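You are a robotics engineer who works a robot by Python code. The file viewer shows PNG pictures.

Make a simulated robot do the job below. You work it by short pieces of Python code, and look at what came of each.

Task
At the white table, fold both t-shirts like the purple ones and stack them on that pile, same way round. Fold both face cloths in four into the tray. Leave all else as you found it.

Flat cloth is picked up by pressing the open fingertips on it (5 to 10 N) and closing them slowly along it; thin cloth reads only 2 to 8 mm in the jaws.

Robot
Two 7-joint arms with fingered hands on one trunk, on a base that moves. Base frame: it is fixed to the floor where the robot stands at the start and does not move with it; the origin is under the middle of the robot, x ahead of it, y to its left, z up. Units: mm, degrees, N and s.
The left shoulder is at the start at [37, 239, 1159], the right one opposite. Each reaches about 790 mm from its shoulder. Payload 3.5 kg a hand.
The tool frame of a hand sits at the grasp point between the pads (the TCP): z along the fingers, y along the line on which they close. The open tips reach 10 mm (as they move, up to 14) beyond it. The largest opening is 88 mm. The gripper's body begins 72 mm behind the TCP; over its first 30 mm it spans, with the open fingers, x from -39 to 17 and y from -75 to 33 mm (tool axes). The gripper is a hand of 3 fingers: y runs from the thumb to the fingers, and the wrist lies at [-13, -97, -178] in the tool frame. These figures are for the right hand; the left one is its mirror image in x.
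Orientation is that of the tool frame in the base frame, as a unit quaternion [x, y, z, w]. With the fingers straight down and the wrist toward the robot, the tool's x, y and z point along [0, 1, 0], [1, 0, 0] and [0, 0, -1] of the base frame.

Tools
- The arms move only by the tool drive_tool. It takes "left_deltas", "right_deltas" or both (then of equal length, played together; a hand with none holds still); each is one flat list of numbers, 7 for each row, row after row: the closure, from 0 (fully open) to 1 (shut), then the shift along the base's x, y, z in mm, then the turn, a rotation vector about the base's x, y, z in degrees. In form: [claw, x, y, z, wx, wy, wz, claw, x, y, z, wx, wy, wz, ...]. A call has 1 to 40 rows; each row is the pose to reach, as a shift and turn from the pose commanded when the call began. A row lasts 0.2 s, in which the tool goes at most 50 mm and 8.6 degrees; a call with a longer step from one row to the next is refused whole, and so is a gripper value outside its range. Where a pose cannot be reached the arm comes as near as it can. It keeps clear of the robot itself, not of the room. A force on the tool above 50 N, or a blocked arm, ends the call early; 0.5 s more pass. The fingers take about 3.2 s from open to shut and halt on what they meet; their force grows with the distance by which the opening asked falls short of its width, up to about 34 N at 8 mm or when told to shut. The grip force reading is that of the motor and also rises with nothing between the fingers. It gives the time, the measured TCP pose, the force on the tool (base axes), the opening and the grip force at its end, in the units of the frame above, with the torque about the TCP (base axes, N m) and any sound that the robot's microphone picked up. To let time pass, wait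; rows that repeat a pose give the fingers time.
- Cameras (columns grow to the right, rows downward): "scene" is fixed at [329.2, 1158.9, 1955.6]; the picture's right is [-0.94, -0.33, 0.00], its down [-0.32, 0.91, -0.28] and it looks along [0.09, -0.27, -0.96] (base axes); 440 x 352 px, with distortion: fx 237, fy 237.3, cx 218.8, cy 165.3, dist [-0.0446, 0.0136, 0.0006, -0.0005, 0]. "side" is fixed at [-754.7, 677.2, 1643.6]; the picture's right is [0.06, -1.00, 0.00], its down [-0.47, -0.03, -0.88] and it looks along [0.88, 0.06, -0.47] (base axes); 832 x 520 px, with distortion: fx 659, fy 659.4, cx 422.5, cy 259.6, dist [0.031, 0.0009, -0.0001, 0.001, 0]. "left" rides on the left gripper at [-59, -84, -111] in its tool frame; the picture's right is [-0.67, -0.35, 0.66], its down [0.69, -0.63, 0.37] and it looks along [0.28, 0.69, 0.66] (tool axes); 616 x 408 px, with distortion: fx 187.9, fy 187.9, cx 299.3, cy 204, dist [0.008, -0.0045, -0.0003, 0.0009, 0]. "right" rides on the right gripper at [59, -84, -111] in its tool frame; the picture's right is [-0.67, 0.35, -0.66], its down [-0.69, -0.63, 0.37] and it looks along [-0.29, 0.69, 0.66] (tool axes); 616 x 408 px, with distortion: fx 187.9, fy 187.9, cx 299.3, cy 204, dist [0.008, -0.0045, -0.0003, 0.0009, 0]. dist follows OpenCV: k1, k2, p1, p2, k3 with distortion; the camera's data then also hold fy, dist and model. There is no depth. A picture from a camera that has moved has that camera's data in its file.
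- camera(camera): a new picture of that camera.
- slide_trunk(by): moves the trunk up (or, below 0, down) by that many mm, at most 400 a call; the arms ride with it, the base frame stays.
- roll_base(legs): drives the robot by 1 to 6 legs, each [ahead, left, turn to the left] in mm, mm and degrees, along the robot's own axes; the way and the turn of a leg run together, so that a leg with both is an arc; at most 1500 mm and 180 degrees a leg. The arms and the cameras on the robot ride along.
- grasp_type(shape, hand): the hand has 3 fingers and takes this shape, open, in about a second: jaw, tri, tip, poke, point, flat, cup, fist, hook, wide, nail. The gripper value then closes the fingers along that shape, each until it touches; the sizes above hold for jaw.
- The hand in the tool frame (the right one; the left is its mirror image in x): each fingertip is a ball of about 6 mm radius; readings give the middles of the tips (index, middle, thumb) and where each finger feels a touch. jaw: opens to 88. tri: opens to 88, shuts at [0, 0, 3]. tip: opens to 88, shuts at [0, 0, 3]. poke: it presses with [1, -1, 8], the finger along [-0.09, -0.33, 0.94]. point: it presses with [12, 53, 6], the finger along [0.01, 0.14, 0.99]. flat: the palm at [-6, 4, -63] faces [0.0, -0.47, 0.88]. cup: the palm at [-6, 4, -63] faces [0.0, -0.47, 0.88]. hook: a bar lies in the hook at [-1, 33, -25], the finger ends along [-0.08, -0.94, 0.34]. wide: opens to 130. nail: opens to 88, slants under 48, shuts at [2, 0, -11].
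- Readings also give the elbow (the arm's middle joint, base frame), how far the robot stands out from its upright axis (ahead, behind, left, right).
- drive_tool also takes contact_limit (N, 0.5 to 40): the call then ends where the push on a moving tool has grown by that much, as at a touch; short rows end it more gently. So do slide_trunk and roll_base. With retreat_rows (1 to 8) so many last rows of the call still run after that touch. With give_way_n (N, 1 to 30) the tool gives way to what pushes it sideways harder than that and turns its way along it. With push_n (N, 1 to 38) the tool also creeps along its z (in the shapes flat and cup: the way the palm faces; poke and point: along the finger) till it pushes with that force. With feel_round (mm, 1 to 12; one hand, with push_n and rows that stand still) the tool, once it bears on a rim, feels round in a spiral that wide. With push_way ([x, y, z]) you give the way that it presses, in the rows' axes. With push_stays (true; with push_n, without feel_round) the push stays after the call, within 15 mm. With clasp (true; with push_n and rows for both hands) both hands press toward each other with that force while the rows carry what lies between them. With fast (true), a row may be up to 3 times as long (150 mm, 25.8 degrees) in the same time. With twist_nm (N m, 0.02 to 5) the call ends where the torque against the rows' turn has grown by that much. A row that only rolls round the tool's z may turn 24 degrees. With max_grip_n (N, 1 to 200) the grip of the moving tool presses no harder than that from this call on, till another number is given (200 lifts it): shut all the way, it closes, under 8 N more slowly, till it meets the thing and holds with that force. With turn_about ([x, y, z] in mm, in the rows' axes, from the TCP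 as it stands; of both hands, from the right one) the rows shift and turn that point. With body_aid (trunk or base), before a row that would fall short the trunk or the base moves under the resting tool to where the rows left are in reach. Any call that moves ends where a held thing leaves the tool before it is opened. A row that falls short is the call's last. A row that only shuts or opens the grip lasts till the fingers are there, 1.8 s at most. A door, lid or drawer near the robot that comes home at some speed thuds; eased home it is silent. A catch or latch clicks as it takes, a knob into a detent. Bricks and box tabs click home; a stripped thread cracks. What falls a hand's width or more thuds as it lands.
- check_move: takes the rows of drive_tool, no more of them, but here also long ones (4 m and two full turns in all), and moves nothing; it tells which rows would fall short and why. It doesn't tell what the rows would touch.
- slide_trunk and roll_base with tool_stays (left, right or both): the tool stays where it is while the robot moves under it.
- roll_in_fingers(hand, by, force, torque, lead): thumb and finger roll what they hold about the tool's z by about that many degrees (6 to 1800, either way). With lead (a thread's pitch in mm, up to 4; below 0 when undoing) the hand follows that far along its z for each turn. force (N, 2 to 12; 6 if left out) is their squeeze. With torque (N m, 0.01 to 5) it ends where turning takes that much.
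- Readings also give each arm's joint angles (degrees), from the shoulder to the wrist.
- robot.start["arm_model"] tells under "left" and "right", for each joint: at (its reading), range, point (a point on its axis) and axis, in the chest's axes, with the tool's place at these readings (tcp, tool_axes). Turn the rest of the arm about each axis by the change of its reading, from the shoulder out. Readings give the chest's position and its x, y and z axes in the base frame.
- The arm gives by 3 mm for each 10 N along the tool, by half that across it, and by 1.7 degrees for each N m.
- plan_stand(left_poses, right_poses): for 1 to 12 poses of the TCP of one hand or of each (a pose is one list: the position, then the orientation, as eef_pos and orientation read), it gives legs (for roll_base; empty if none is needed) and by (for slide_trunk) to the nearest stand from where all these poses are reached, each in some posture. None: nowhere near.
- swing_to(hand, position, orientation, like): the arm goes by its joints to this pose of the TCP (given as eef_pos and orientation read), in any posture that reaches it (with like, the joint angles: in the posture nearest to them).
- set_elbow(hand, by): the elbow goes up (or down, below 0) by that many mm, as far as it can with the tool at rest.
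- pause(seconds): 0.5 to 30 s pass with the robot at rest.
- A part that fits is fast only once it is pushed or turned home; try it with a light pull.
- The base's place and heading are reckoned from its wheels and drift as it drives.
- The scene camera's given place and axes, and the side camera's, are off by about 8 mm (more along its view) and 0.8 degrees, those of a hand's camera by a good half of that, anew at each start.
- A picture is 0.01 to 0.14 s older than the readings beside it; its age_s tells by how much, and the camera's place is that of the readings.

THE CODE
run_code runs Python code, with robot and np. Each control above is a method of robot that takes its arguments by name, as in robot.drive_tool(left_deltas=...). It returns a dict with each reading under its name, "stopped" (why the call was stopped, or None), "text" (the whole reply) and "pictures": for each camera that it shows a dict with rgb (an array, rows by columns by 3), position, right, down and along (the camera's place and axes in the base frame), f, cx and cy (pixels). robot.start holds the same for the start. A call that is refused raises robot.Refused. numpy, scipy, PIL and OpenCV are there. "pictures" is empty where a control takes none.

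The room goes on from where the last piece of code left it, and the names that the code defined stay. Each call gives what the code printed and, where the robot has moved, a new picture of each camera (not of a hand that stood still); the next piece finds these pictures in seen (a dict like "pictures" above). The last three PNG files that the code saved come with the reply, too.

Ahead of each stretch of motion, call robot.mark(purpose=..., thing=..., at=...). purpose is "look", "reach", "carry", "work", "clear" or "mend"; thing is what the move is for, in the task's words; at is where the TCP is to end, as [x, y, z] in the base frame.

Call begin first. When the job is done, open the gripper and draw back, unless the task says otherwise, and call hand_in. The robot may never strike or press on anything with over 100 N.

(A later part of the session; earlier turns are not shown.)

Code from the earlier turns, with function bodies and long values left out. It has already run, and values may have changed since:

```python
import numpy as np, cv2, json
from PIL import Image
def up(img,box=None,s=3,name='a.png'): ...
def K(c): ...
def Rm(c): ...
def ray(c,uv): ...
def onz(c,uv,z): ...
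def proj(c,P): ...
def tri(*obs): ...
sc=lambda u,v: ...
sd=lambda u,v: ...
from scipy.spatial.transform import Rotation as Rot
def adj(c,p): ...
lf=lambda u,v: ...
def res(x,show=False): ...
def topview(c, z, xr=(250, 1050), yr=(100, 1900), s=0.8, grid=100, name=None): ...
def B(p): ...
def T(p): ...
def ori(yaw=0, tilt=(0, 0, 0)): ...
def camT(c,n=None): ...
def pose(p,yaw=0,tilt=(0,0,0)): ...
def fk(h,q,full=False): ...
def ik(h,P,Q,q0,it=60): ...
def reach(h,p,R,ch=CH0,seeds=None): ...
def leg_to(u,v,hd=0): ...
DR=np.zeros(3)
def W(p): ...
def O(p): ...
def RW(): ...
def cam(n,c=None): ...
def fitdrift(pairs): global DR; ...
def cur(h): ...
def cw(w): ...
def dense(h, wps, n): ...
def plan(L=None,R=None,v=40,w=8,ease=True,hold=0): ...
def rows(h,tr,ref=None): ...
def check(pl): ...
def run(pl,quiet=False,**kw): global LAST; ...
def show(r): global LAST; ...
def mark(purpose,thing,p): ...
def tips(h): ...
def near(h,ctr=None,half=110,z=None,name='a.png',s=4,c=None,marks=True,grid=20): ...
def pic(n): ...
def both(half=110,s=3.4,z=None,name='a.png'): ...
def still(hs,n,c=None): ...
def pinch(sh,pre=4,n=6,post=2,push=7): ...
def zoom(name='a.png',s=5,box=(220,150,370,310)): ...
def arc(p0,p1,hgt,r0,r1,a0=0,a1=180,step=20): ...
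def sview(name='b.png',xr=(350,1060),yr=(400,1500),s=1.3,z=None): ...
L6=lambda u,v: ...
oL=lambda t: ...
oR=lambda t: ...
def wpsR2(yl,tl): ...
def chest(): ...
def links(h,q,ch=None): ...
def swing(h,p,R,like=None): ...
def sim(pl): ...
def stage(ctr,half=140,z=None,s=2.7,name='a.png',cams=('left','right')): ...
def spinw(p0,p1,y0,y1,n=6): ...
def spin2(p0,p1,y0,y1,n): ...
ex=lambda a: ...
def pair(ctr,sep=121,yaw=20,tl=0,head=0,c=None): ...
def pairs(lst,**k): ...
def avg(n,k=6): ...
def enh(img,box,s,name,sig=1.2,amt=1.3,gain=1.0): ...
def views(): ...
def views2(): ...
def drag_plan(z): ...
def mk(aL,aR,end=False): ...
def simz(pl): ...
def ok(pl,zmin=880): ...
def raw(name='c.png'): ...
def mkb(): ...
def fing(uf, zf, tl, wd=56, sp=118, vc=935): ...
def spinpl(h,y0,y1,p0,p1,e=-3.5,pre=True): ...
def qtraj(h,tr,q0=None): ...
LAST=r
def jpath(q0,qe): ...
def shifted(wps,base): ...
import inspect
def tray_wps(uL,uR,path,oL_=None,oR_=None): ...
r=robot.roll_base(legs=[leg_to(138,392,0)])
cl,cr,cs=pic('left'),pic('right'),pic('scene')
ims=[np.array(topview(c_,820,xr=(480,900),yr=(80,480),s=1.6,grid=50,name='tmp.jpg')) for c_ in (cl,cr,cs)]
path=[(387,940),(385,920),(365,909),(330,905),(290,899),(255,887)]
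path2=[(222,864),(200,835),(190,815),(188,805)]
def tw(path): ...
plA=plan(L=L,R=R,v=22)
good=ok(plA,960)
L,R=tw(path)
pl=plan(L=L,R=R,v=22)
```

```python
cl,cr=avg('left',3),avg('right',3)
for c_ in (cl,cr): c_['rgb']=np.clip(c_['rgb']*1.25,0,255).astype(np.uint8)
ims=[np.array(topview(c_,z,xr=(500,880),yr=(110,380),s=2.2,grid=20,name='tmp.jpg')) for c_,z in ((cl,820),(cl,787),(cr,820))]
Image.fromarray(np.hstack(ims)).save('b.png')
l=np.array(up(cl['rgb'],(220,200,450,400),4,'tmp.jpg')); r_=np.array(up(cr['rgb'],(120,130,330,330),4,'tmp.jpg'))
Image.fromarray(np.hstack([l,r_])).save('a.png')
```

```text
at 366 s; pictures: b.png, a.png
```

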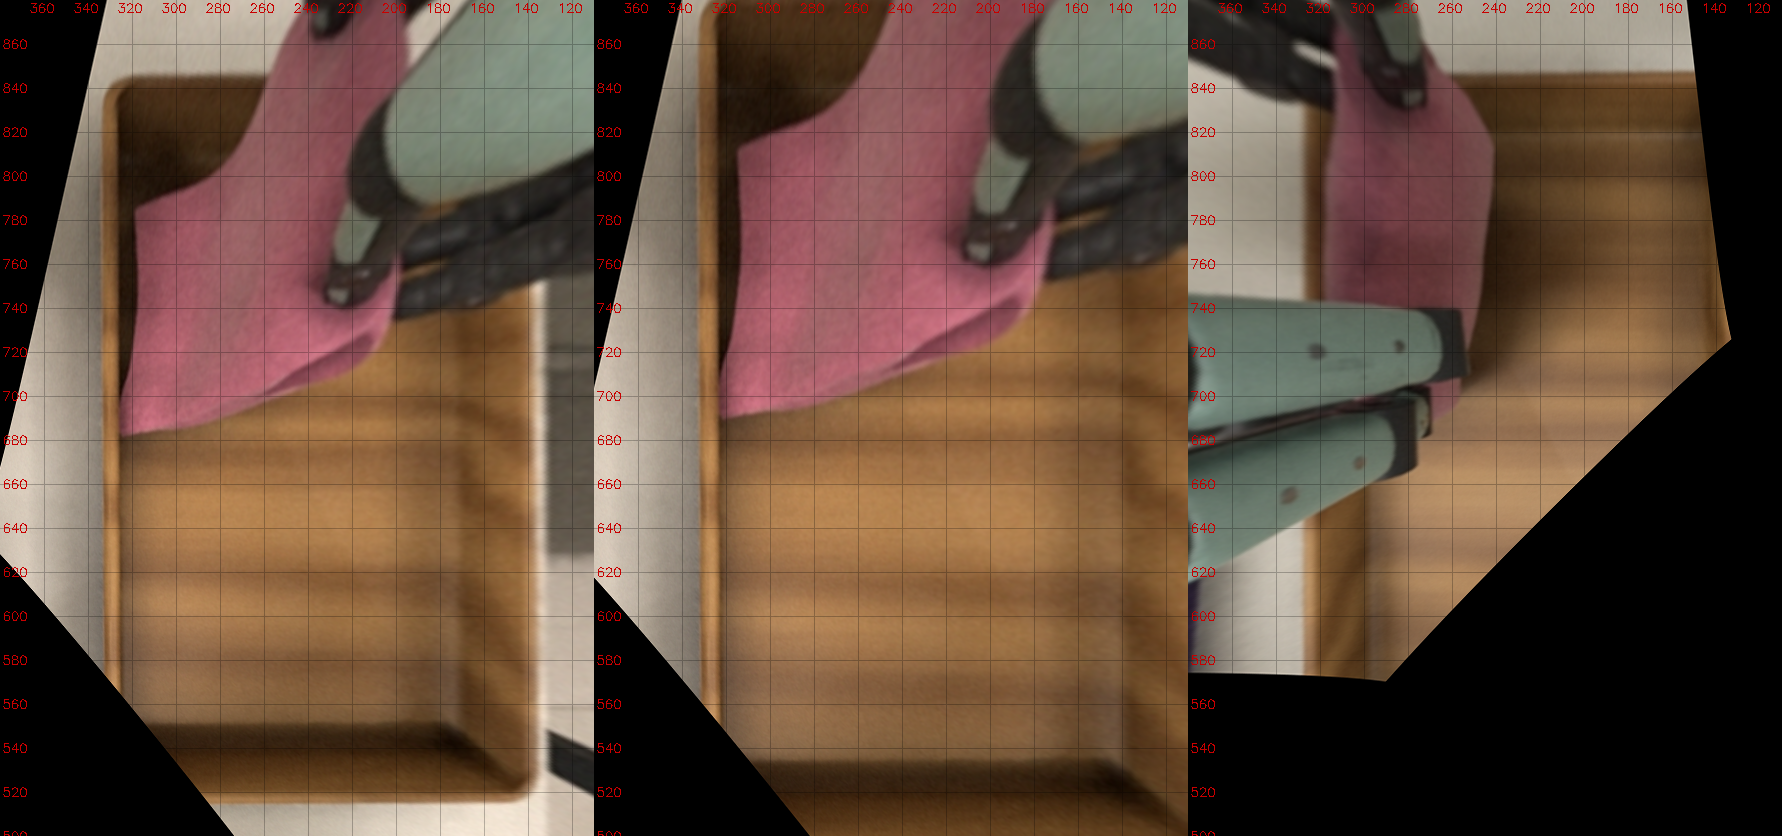

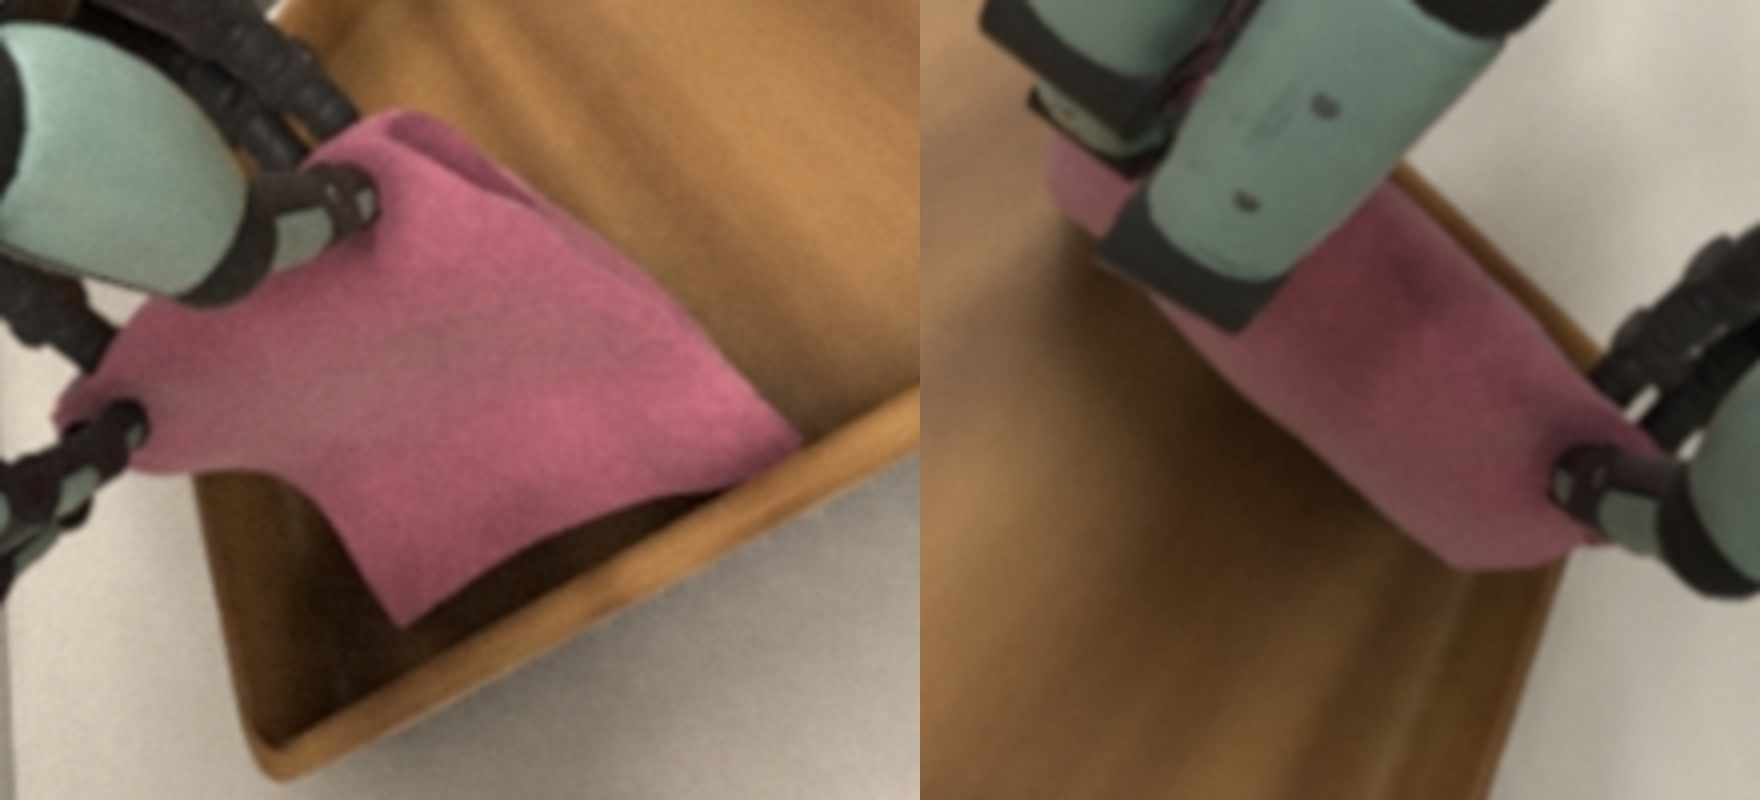

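```python
L,R=tw([(224,865),(202,838),(190,817),(186,806)])
pl=plan(L=L,R=R,v=16)
if ok(pl,900):
    mark('carry','pink face cloth',(755,186,806))
    run(pl); raw()
```

```text
8 rows in reach
{'left': (993, 0, 58, [95.0, -2.0, -48.0, 32.0, 101.0, -72.0, -25.0]), 'right': (958, 0, 55, [75.0, 37.0, -30.0, 50.0, 115.0, -94.0, -44.0])}
t 367.9 stopped None
left uvz [710.8 185.9 807.6] yaw -88 zdir [0.05, -0.0, -1.0] w 9.9 gf 11.8 F [2.5, 1.5, 7.9] elb [500.5 483.8 997. ] q [96, -2, -48, 31, 100, -73, -25]
right uvz [797.4 184.2 807.3] yaw 83 zdir [0.12, 0.01, -0.99] w 11.4 gf 12.2 F [0.7, -0.1, 4.7] elb [489.8  40.5 959. ] q [75, 38, -29, 50, 115, -95, -44]
base uv [120.  391.4] head -1.6 chest [ 173.4  387.1 1053.5] [-138.0, 317.0]
  | left joints allow a turn about the tool's z of: [0.0, -90.0] | right joints allow a turn about the tool's z of: [80.0, -20.0] | stops so far: 1
at 368 s; pictures: scene, right, left, side, c.png
```

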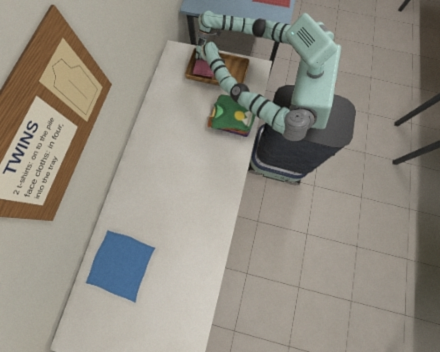

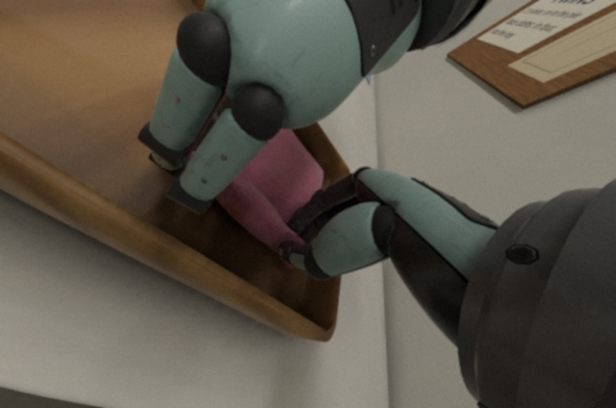

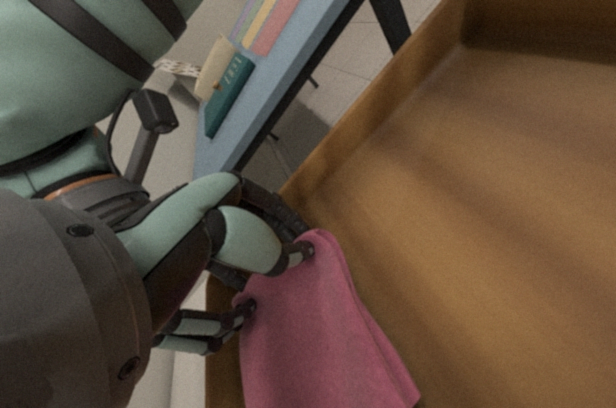

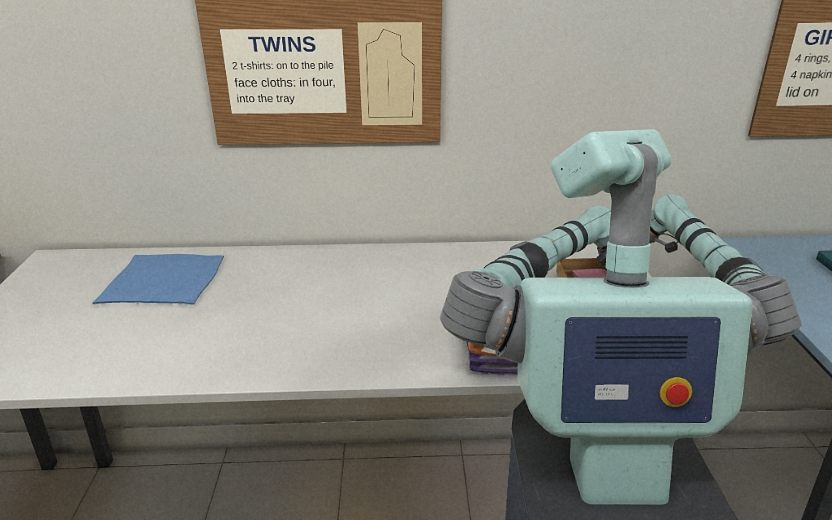

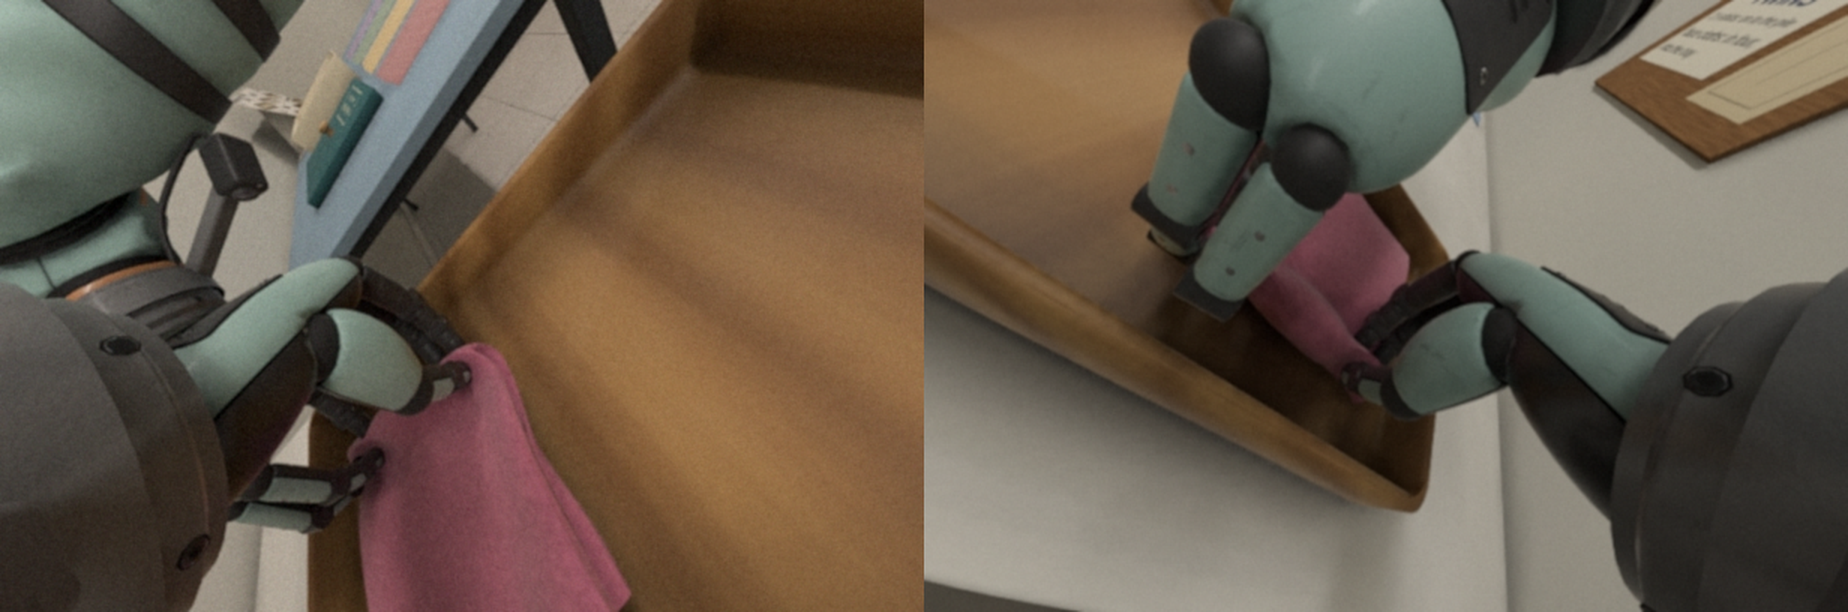

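```python
oL_,oR_=ori(-88,(0,-3,0)),ori(83,(0,-7,0))
rel=[((0,0,2),cw(12)),((0,-1,3),cw(18)),((0,-2,5),cw(23)),((0,-3,9),cw(26)),((0,-3,16),cw(27)),((0,-2,28),cw(27)),((0,0,48),cw(27)),((0,6,75),cw(27)),((0,14,100),cw(27)),((0,20,115),cw(27))]
pl={'left':[(np.array((711,186,807.))+d,oL_,c_) for d,c_ in rel],'right':[(np.array((798,184,807.))+d,oR_,c_) for d,c_ in rel]}
if ok(pl,900):
    mark('clear','pink face cloth',(755,205,922))
    run(pl); raw()
    cl,cr=avg('left',3),avg('right',3)
    for c_ in (cl,cr): c_['rgb']=np.clip(c_['rgb']*1.25,0,255).astype(np.uint8)
    ims=[np.array(topview(c_,z,xr=(620,880),yr=(110,380),s=3,grid=20,name='tmp.jpg')) for c_,z in ((cl,797),(cr,797))]
    Image.fromarray(np.hstack(ims)).save('b.png')
```

```text
10 rows in reach
{'left': (996, 0, 44, [102.0, 7.0, -45.0, 44.0, 107.0, -86.0, -11.0]), 'right': (960, 0, 52, [86.0, 40.0, -31.0, 52.0, 122.0, -105.0, -30.0])}
t 370.8 stopped None
left uvz [711.1 206.2 920.5] yaw -88 zdir [0.05, -0.0, -1.0] w 27.9 gf 0.0 F [0.6, 0.9, 1.4] elb [ 525.9  523.9 1055. ] q [105, 9, -55, 45, 114, -80, -12]
right uvz [798.1 203.9 920.6] yaw 83 zdir [0.12, -0.0, -0.99] w 26.2 gf 0.0 F [0.8, 0.9, -0.9] elb [ 506.5   44.3 1016. ] q [86, 40, -30, 53, 122, -106, -29]
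base uv [120.  391.4] head -1.6 chest [ 174.9  386.6 1053. ] [-138.0, 317.0]
  | left joints allow a turn about the tool's z of: [10.0, -90.0] | right joints allow a turn about the tool's z of: [80.0, -20.0] | stops so far: 1
at 371 s; pictures: scene, right, left, side, c.png, b.png
```

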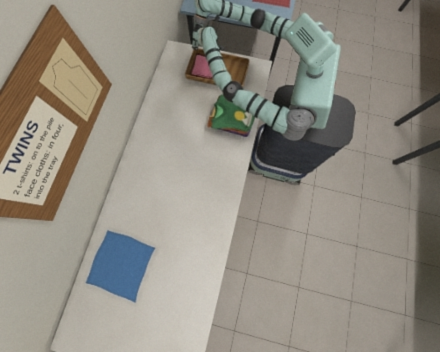

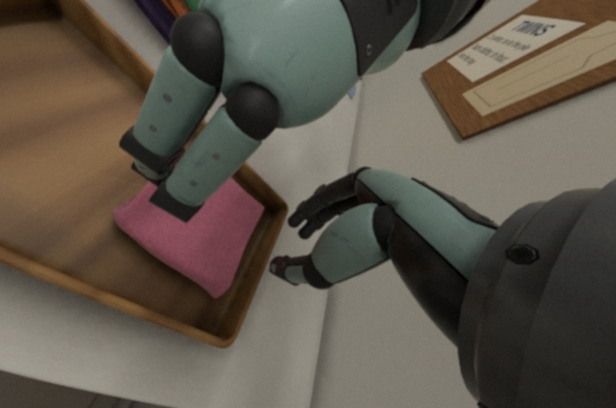

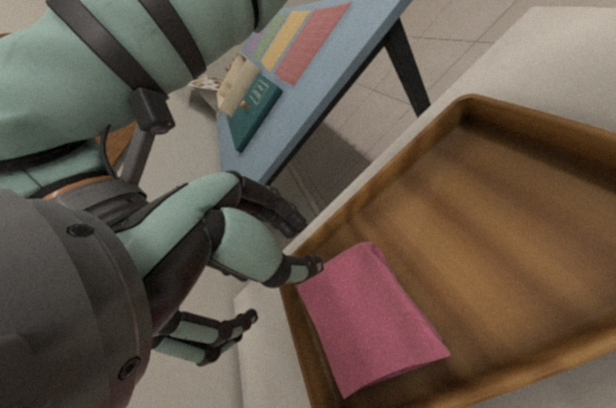

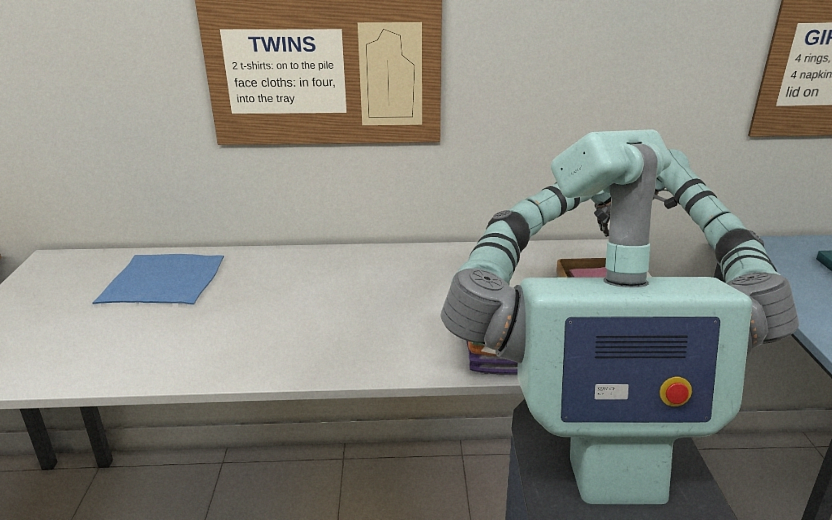

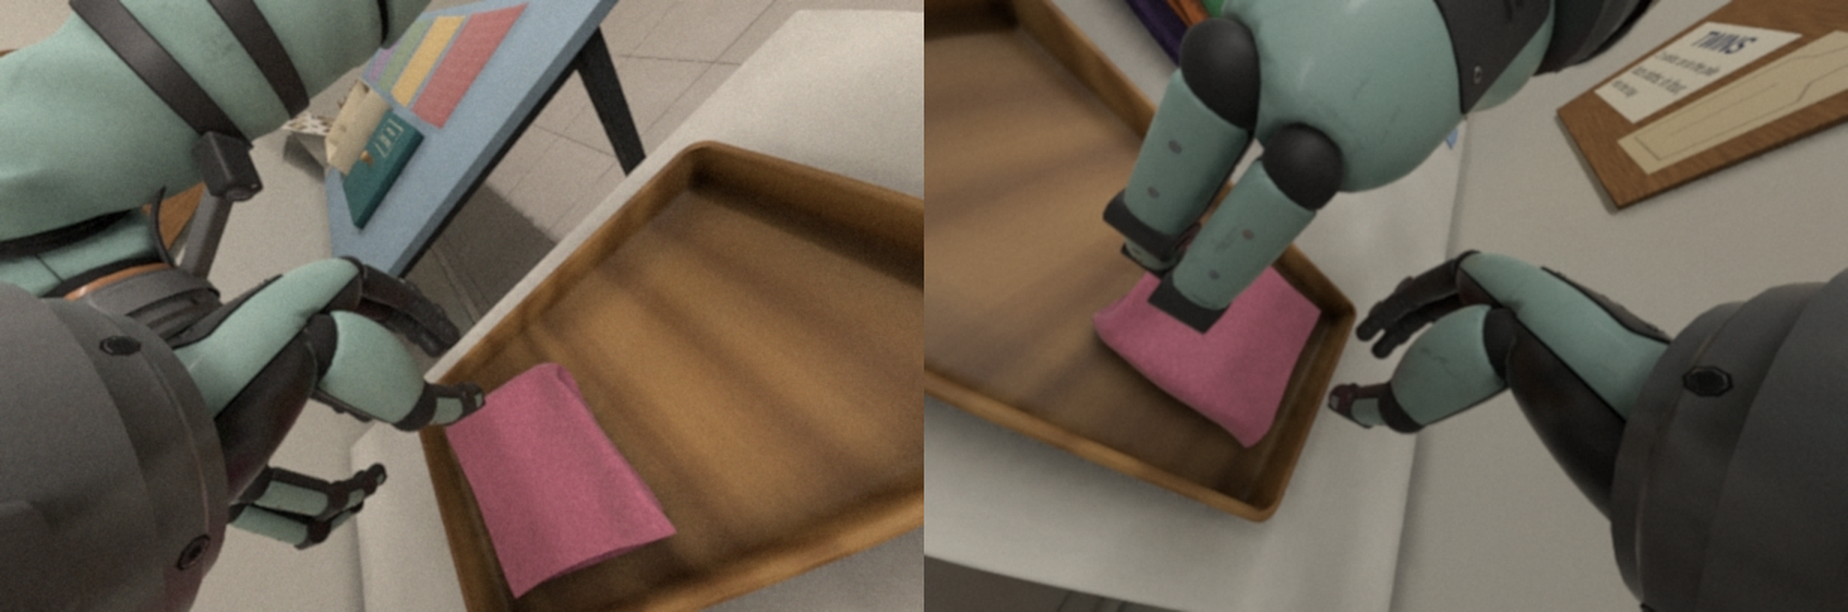

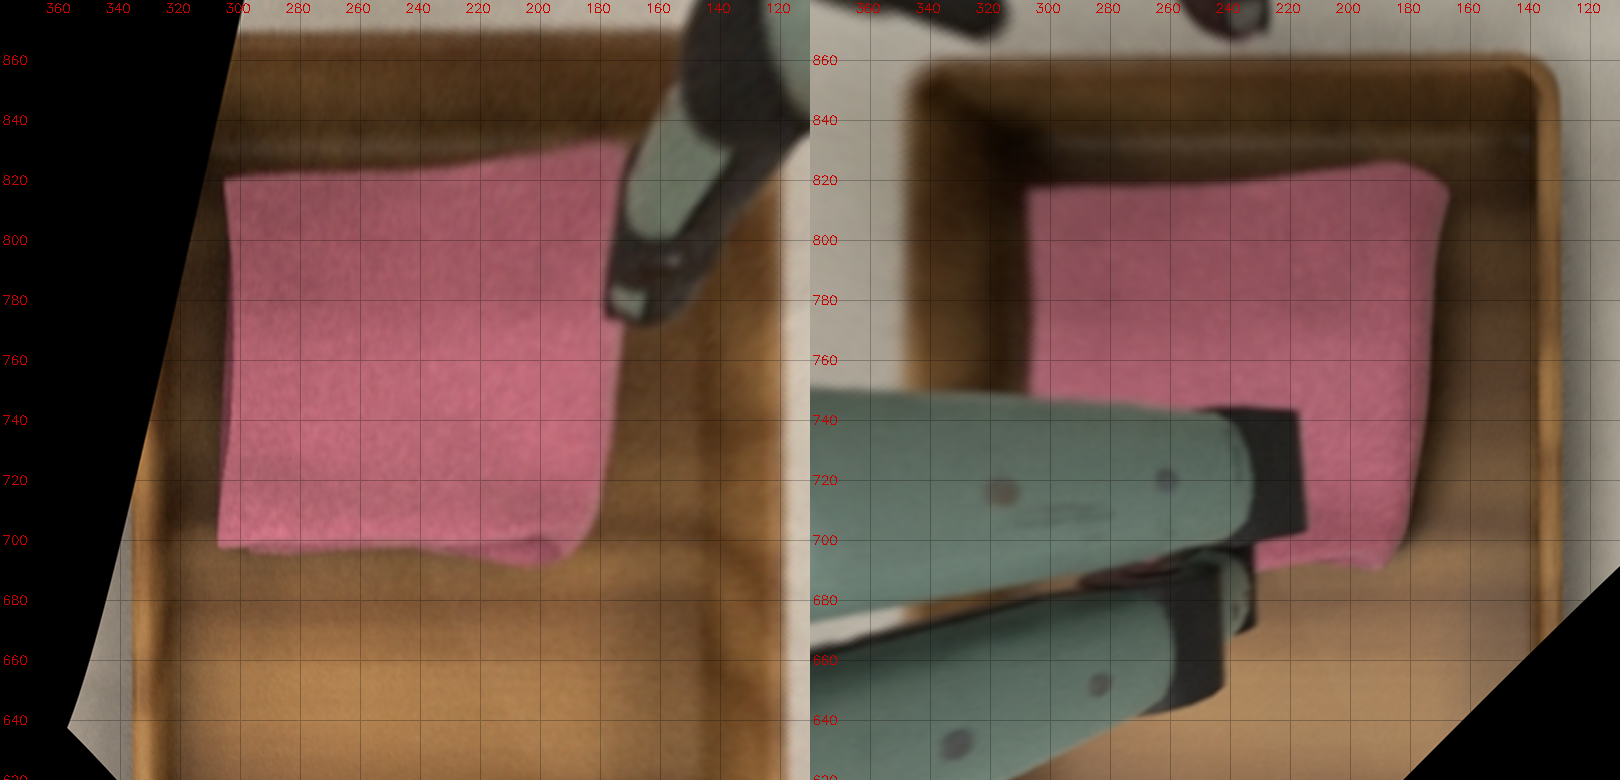

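```python
cs=avg('scene',5); cs['rgb']=cs['rgb'].astype(np.uint8); cd=avg('side',3); cd['rgb']=cd['rgb'].astype(np.uint8)
ims=[np.array(topview(c_,783,xr=(660,1050),yr=(1180,1560),s=2.2,grid=20,name='tmp.jpg')) for c_ in (cs,cd)]
Image.fromarray(np.hstack(ims)).save('b.png')
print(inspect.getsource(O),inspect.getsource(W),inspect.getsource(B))
hd=-1.6
L=[((716,270,955),ori(-80,(0,-3,0)),cw(30)),((750,400,985),ori(-45,(0,-5,0)),cw(34)),((790,478,985),ori(-8,(0,-8,0)),cw(34))]
R=[((798,212,950),ori(80,(0,-7,0)),cw(30)),((795,240,980),ori(48,(0,-7,0)),cw(34)),((785,266,985),ori(5,(0,-8,0)),cw(34))]
pl=plan(L=L,R=R,v=42,w=8); ok(pl)
for h in pl: print(qtraj(h,pl[h]).round().astype(int)[::2])
```

```text
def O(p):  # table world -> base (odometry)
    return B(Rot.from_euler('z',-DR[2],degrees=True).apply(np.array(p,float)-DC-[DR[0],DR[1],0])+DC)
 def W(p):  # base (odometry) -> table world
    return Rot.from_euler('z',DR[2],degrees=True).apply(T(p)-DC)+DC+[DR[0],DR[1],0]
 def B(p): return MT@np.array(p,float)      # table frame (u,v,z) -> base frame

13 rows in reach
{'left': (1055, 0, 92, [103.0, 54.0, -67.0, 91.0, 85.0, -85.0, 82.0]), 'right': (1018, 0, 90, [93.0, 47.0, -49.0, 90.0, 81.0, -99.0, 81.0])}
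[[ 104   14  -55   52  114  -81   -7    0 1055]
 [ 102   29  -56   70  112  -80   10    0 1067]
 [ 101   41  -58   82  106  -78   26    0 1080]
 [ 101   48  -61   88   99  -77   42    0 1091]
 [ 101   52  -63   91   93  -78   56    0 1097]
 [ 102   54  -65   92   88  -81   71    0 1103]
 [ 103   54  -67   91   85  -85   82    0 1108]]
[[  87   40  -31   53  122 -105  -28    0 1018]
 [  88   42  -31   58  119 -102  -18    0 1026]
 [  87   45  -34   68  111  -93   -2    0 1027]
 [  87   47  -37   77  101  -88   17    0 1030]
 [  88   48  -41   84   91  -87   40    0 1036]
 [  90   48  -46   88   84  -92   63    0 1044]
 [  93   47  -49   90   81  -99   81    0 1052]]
at 371 s; pictures: scene, side, b.png
```

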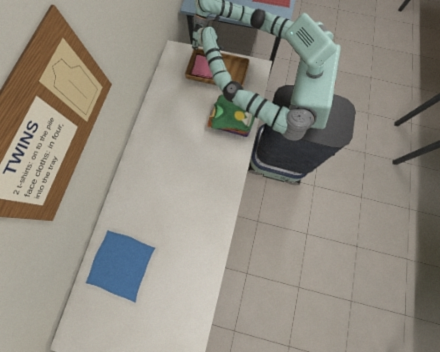

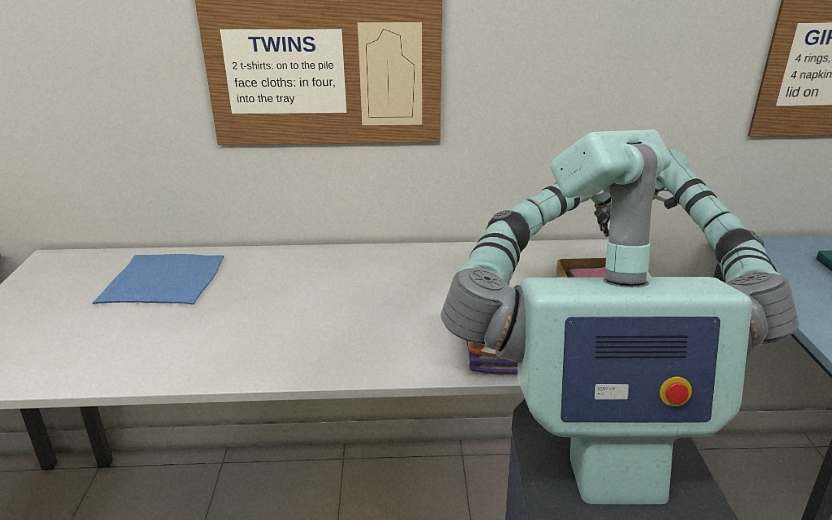

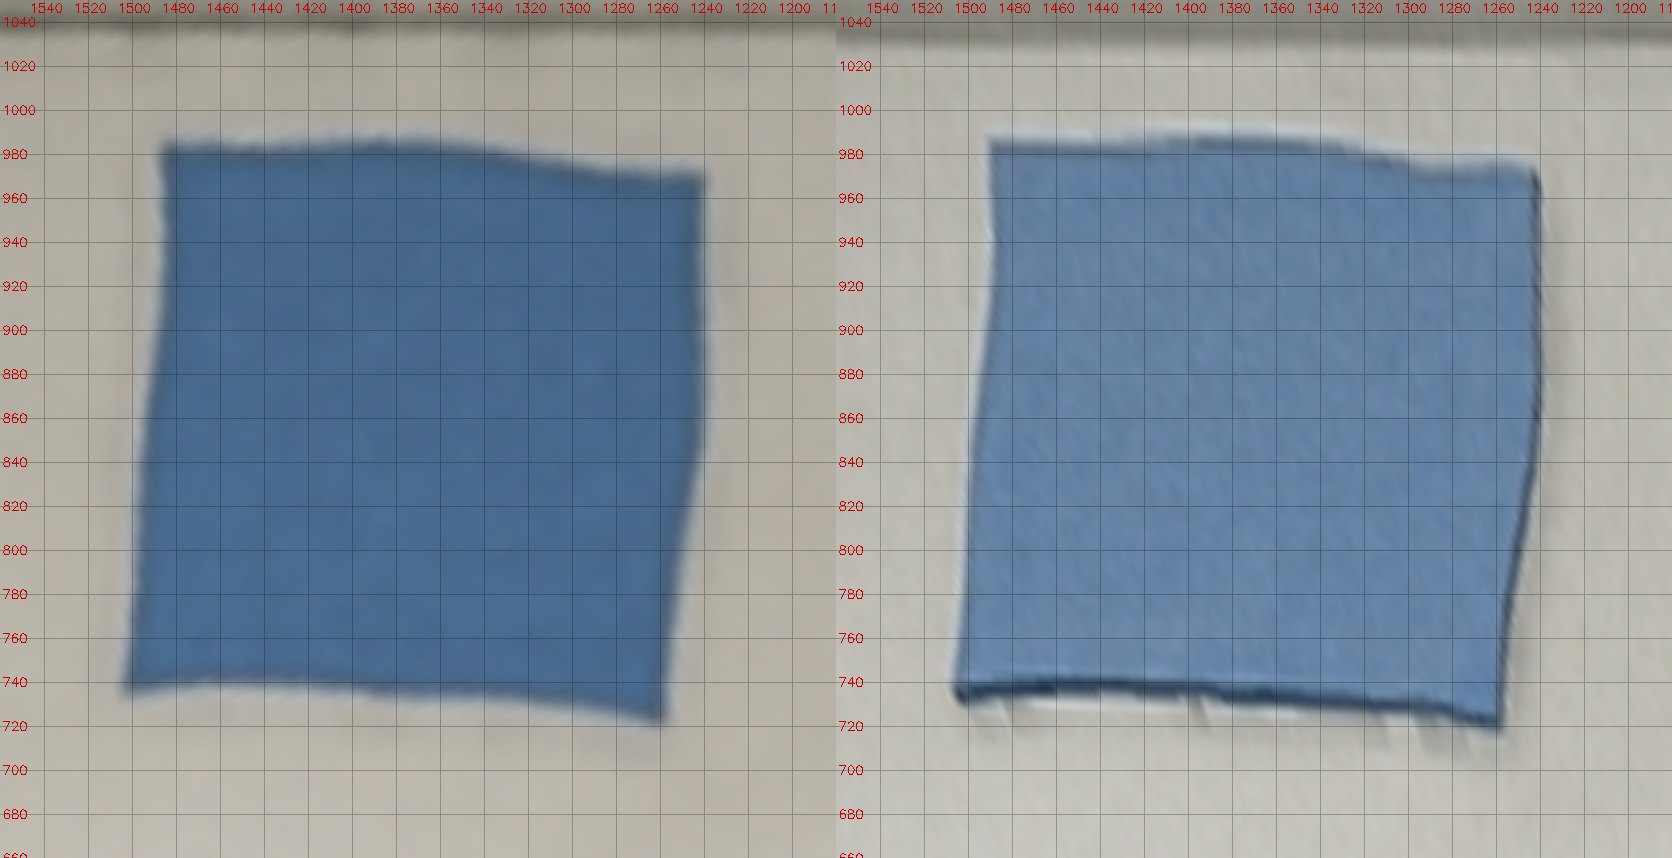

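```python
def leg2(u,v,hd=0):
    x,y,h0=LAST['robot x, y, heading']; p=O([u,v,0]); th=np.radians(hd+5.65-DR[2]-h0)
    d=Rot.from_euler('z',-(np.radians(h0)+th/2)).apply(p-[x,y,0])*(1 if abs(th)<1e-4 else (th/2)/np.sin(th/2))
    return [float(d[0]),float(d[1]),float(np.degrees(th))]
mark('reach','blue face cloth',(790,1370,985))
r=run(pl)
if not r['stopped']:
    lg=leg2(130,1390,-1.6); print(lg)
    r=robot.roll_base(legs=[lg]); show(r)
    cl,cr,cs=pic('left'),pic('right'),pic('scene')
    ims=[np.array(topview(c_,783,xr=(660,1050),yr=(1180,1560),s=2.2,grid=20,name='tmp.jpg')) for c_ in (cl,cr)]
    Image.fromarray(np.hstack(ims)).save('b.png')
```

```text
t 374.6 stopped None
left uvz [789.8 477.8 984.8] yaw -8 zdir [0.13, -0.0, -0.99] w 33.5 gf 0.1 F [0.8, 1.4, 1.3] elb [ 509.3  743.  1116. ] q [105, 54, -70, 91, 86, -84, 83]
right uvz [785.8 265.3 984.2] yaw 5 zdir [0.14, -0.0, -0.99] w 32.5 gf 0.0 F [0.4, 1.8, 0.2] elb [ 500.8   23.9 1058. ] q [93, 48, -50, 91, 82, -98, 81]
base uv [120.  391.4] head -1.6 chest [ 174.8  387.6 1053. ] [-138.0, 317.0]
  | left joints allow a turn about the tool's z of: [100.0, -100.0] | right joints allow a turn about the tool's z of: [100.0, -100.0] | stops so far: 1
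[-17.57515470388682, 998.5010492875086, -0.03487320359882151]
t 379.9 stopped None
left uvz [ 809.6 1465.3  985.1] yaw -9 zdir [0.14, -0.0, -0.99] w 33.5 gf 0.2 F [0.1, 1.4, 2.0] elb [ 533.3 1734.2 1116. ] q [105, 54, -70, 91, 86, -84, 83]
right uvz [ 802.4 1253.6  984.3] yaw 4 zdir [0.14, -0.0, -0.99] w 32.5 gf 0.0 F [0.8, 1.2, -0.5] elb [ 515.8 1016.4 1059. ] q [93, 48, -50, 91, 82, -98, 81]
base uv [ 142.1 1381.6] head -2.0 chest [ 193.6 1382.7 1053. ] [-138.0, 317.0]
  | stops so far: 1
at 380 s; pictures: scene, right, left, side, b.png
```

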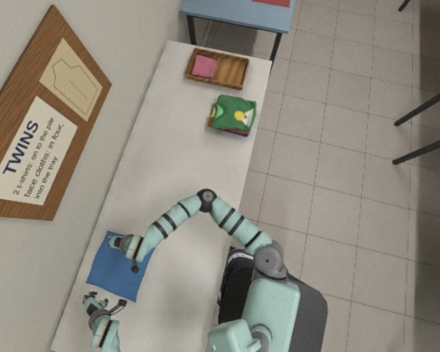

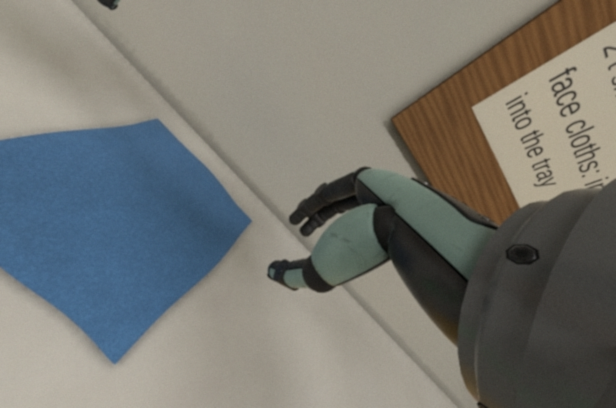

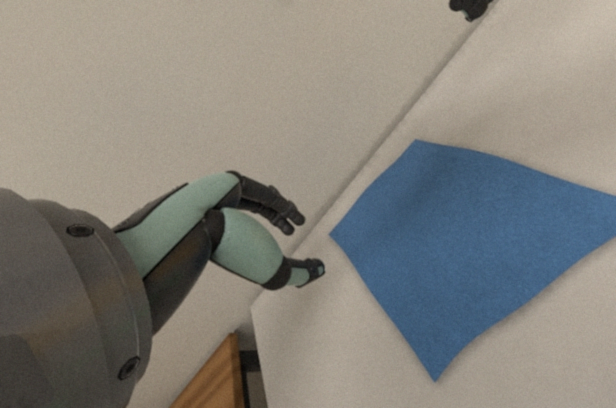

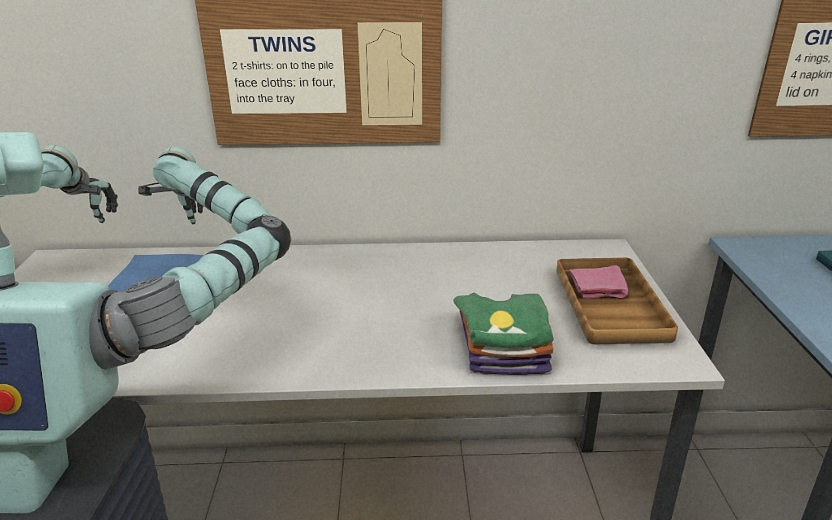

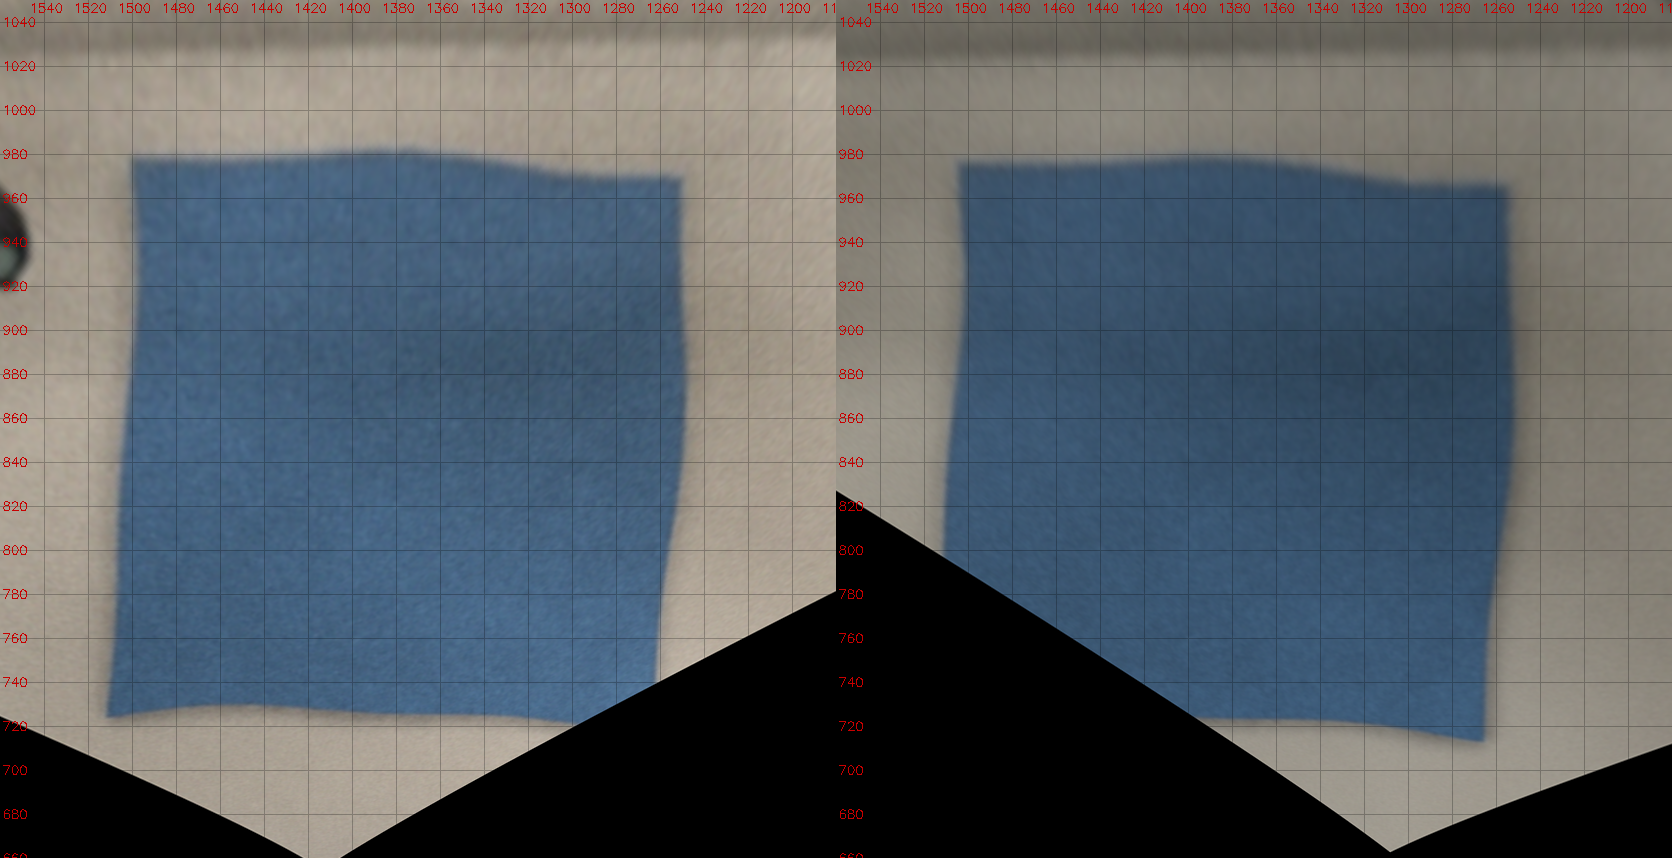

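```python
S=[(724,1512),(977,1502),(967,1252),(714,1264)]
gL=O((850.5,1490,0)); gR=O((841.5,1267,0))
fitdrift(list(zip(S,[np.array(x) for x in [(735,1504),(984,1488),(971,1241),(721,1258)]])))
show(LAST); gL=W(gL); gR=W(gR); print(gL,gR)
cs=avg('scene',6); cd=avg('side',6)
for c_ in (cs,cd): c_['rgb']=c_['rgb'].astype(np.uint8)
up(cd['rgb'],(430,240,700,390),6,'a.png')
topview(cs,850,xr=(360,900),yr=(80,700),s=1.8,grid=50,name='b.png');
```

```text
drift [ -3.5 -15.6  -2.9] res [-1.3  0.5  2.5  1.8  0.8 -1.  -1.9 -1.3]
t 379.9 stopped None
left uvz [ 818.4 1456.2  985.1] yaw -10 zdir [0.14, -0.01, -0.99] w 33.5 gf 0.2 F [0.1, 1.4, 2.0] elb [ 547.1 1730.2 1116. ] q [105, 54, -70, 91, 86, -84, 83]
right uvz [ 807.3 1244.7  984.3] yaw 3 zdir [0.14, -0.01, -0.99] w 32.5 gf 0.0 F [0.8, 1.2, -0.5] elb [ 516.3 1012.8 1059. ] q [93, 48, -50, 91, 82, -98, 81]
base uv [ 149.5 1385. ] head -3.0 chest [ 201.  1385.1 1053. ] [-138.0, 317.0]
  | stops so far: 1
[ 859.8 1480.1    0. ] [ 846.6 1257.3    0. ]
at 380 s; pictures: a.png, b.png
```

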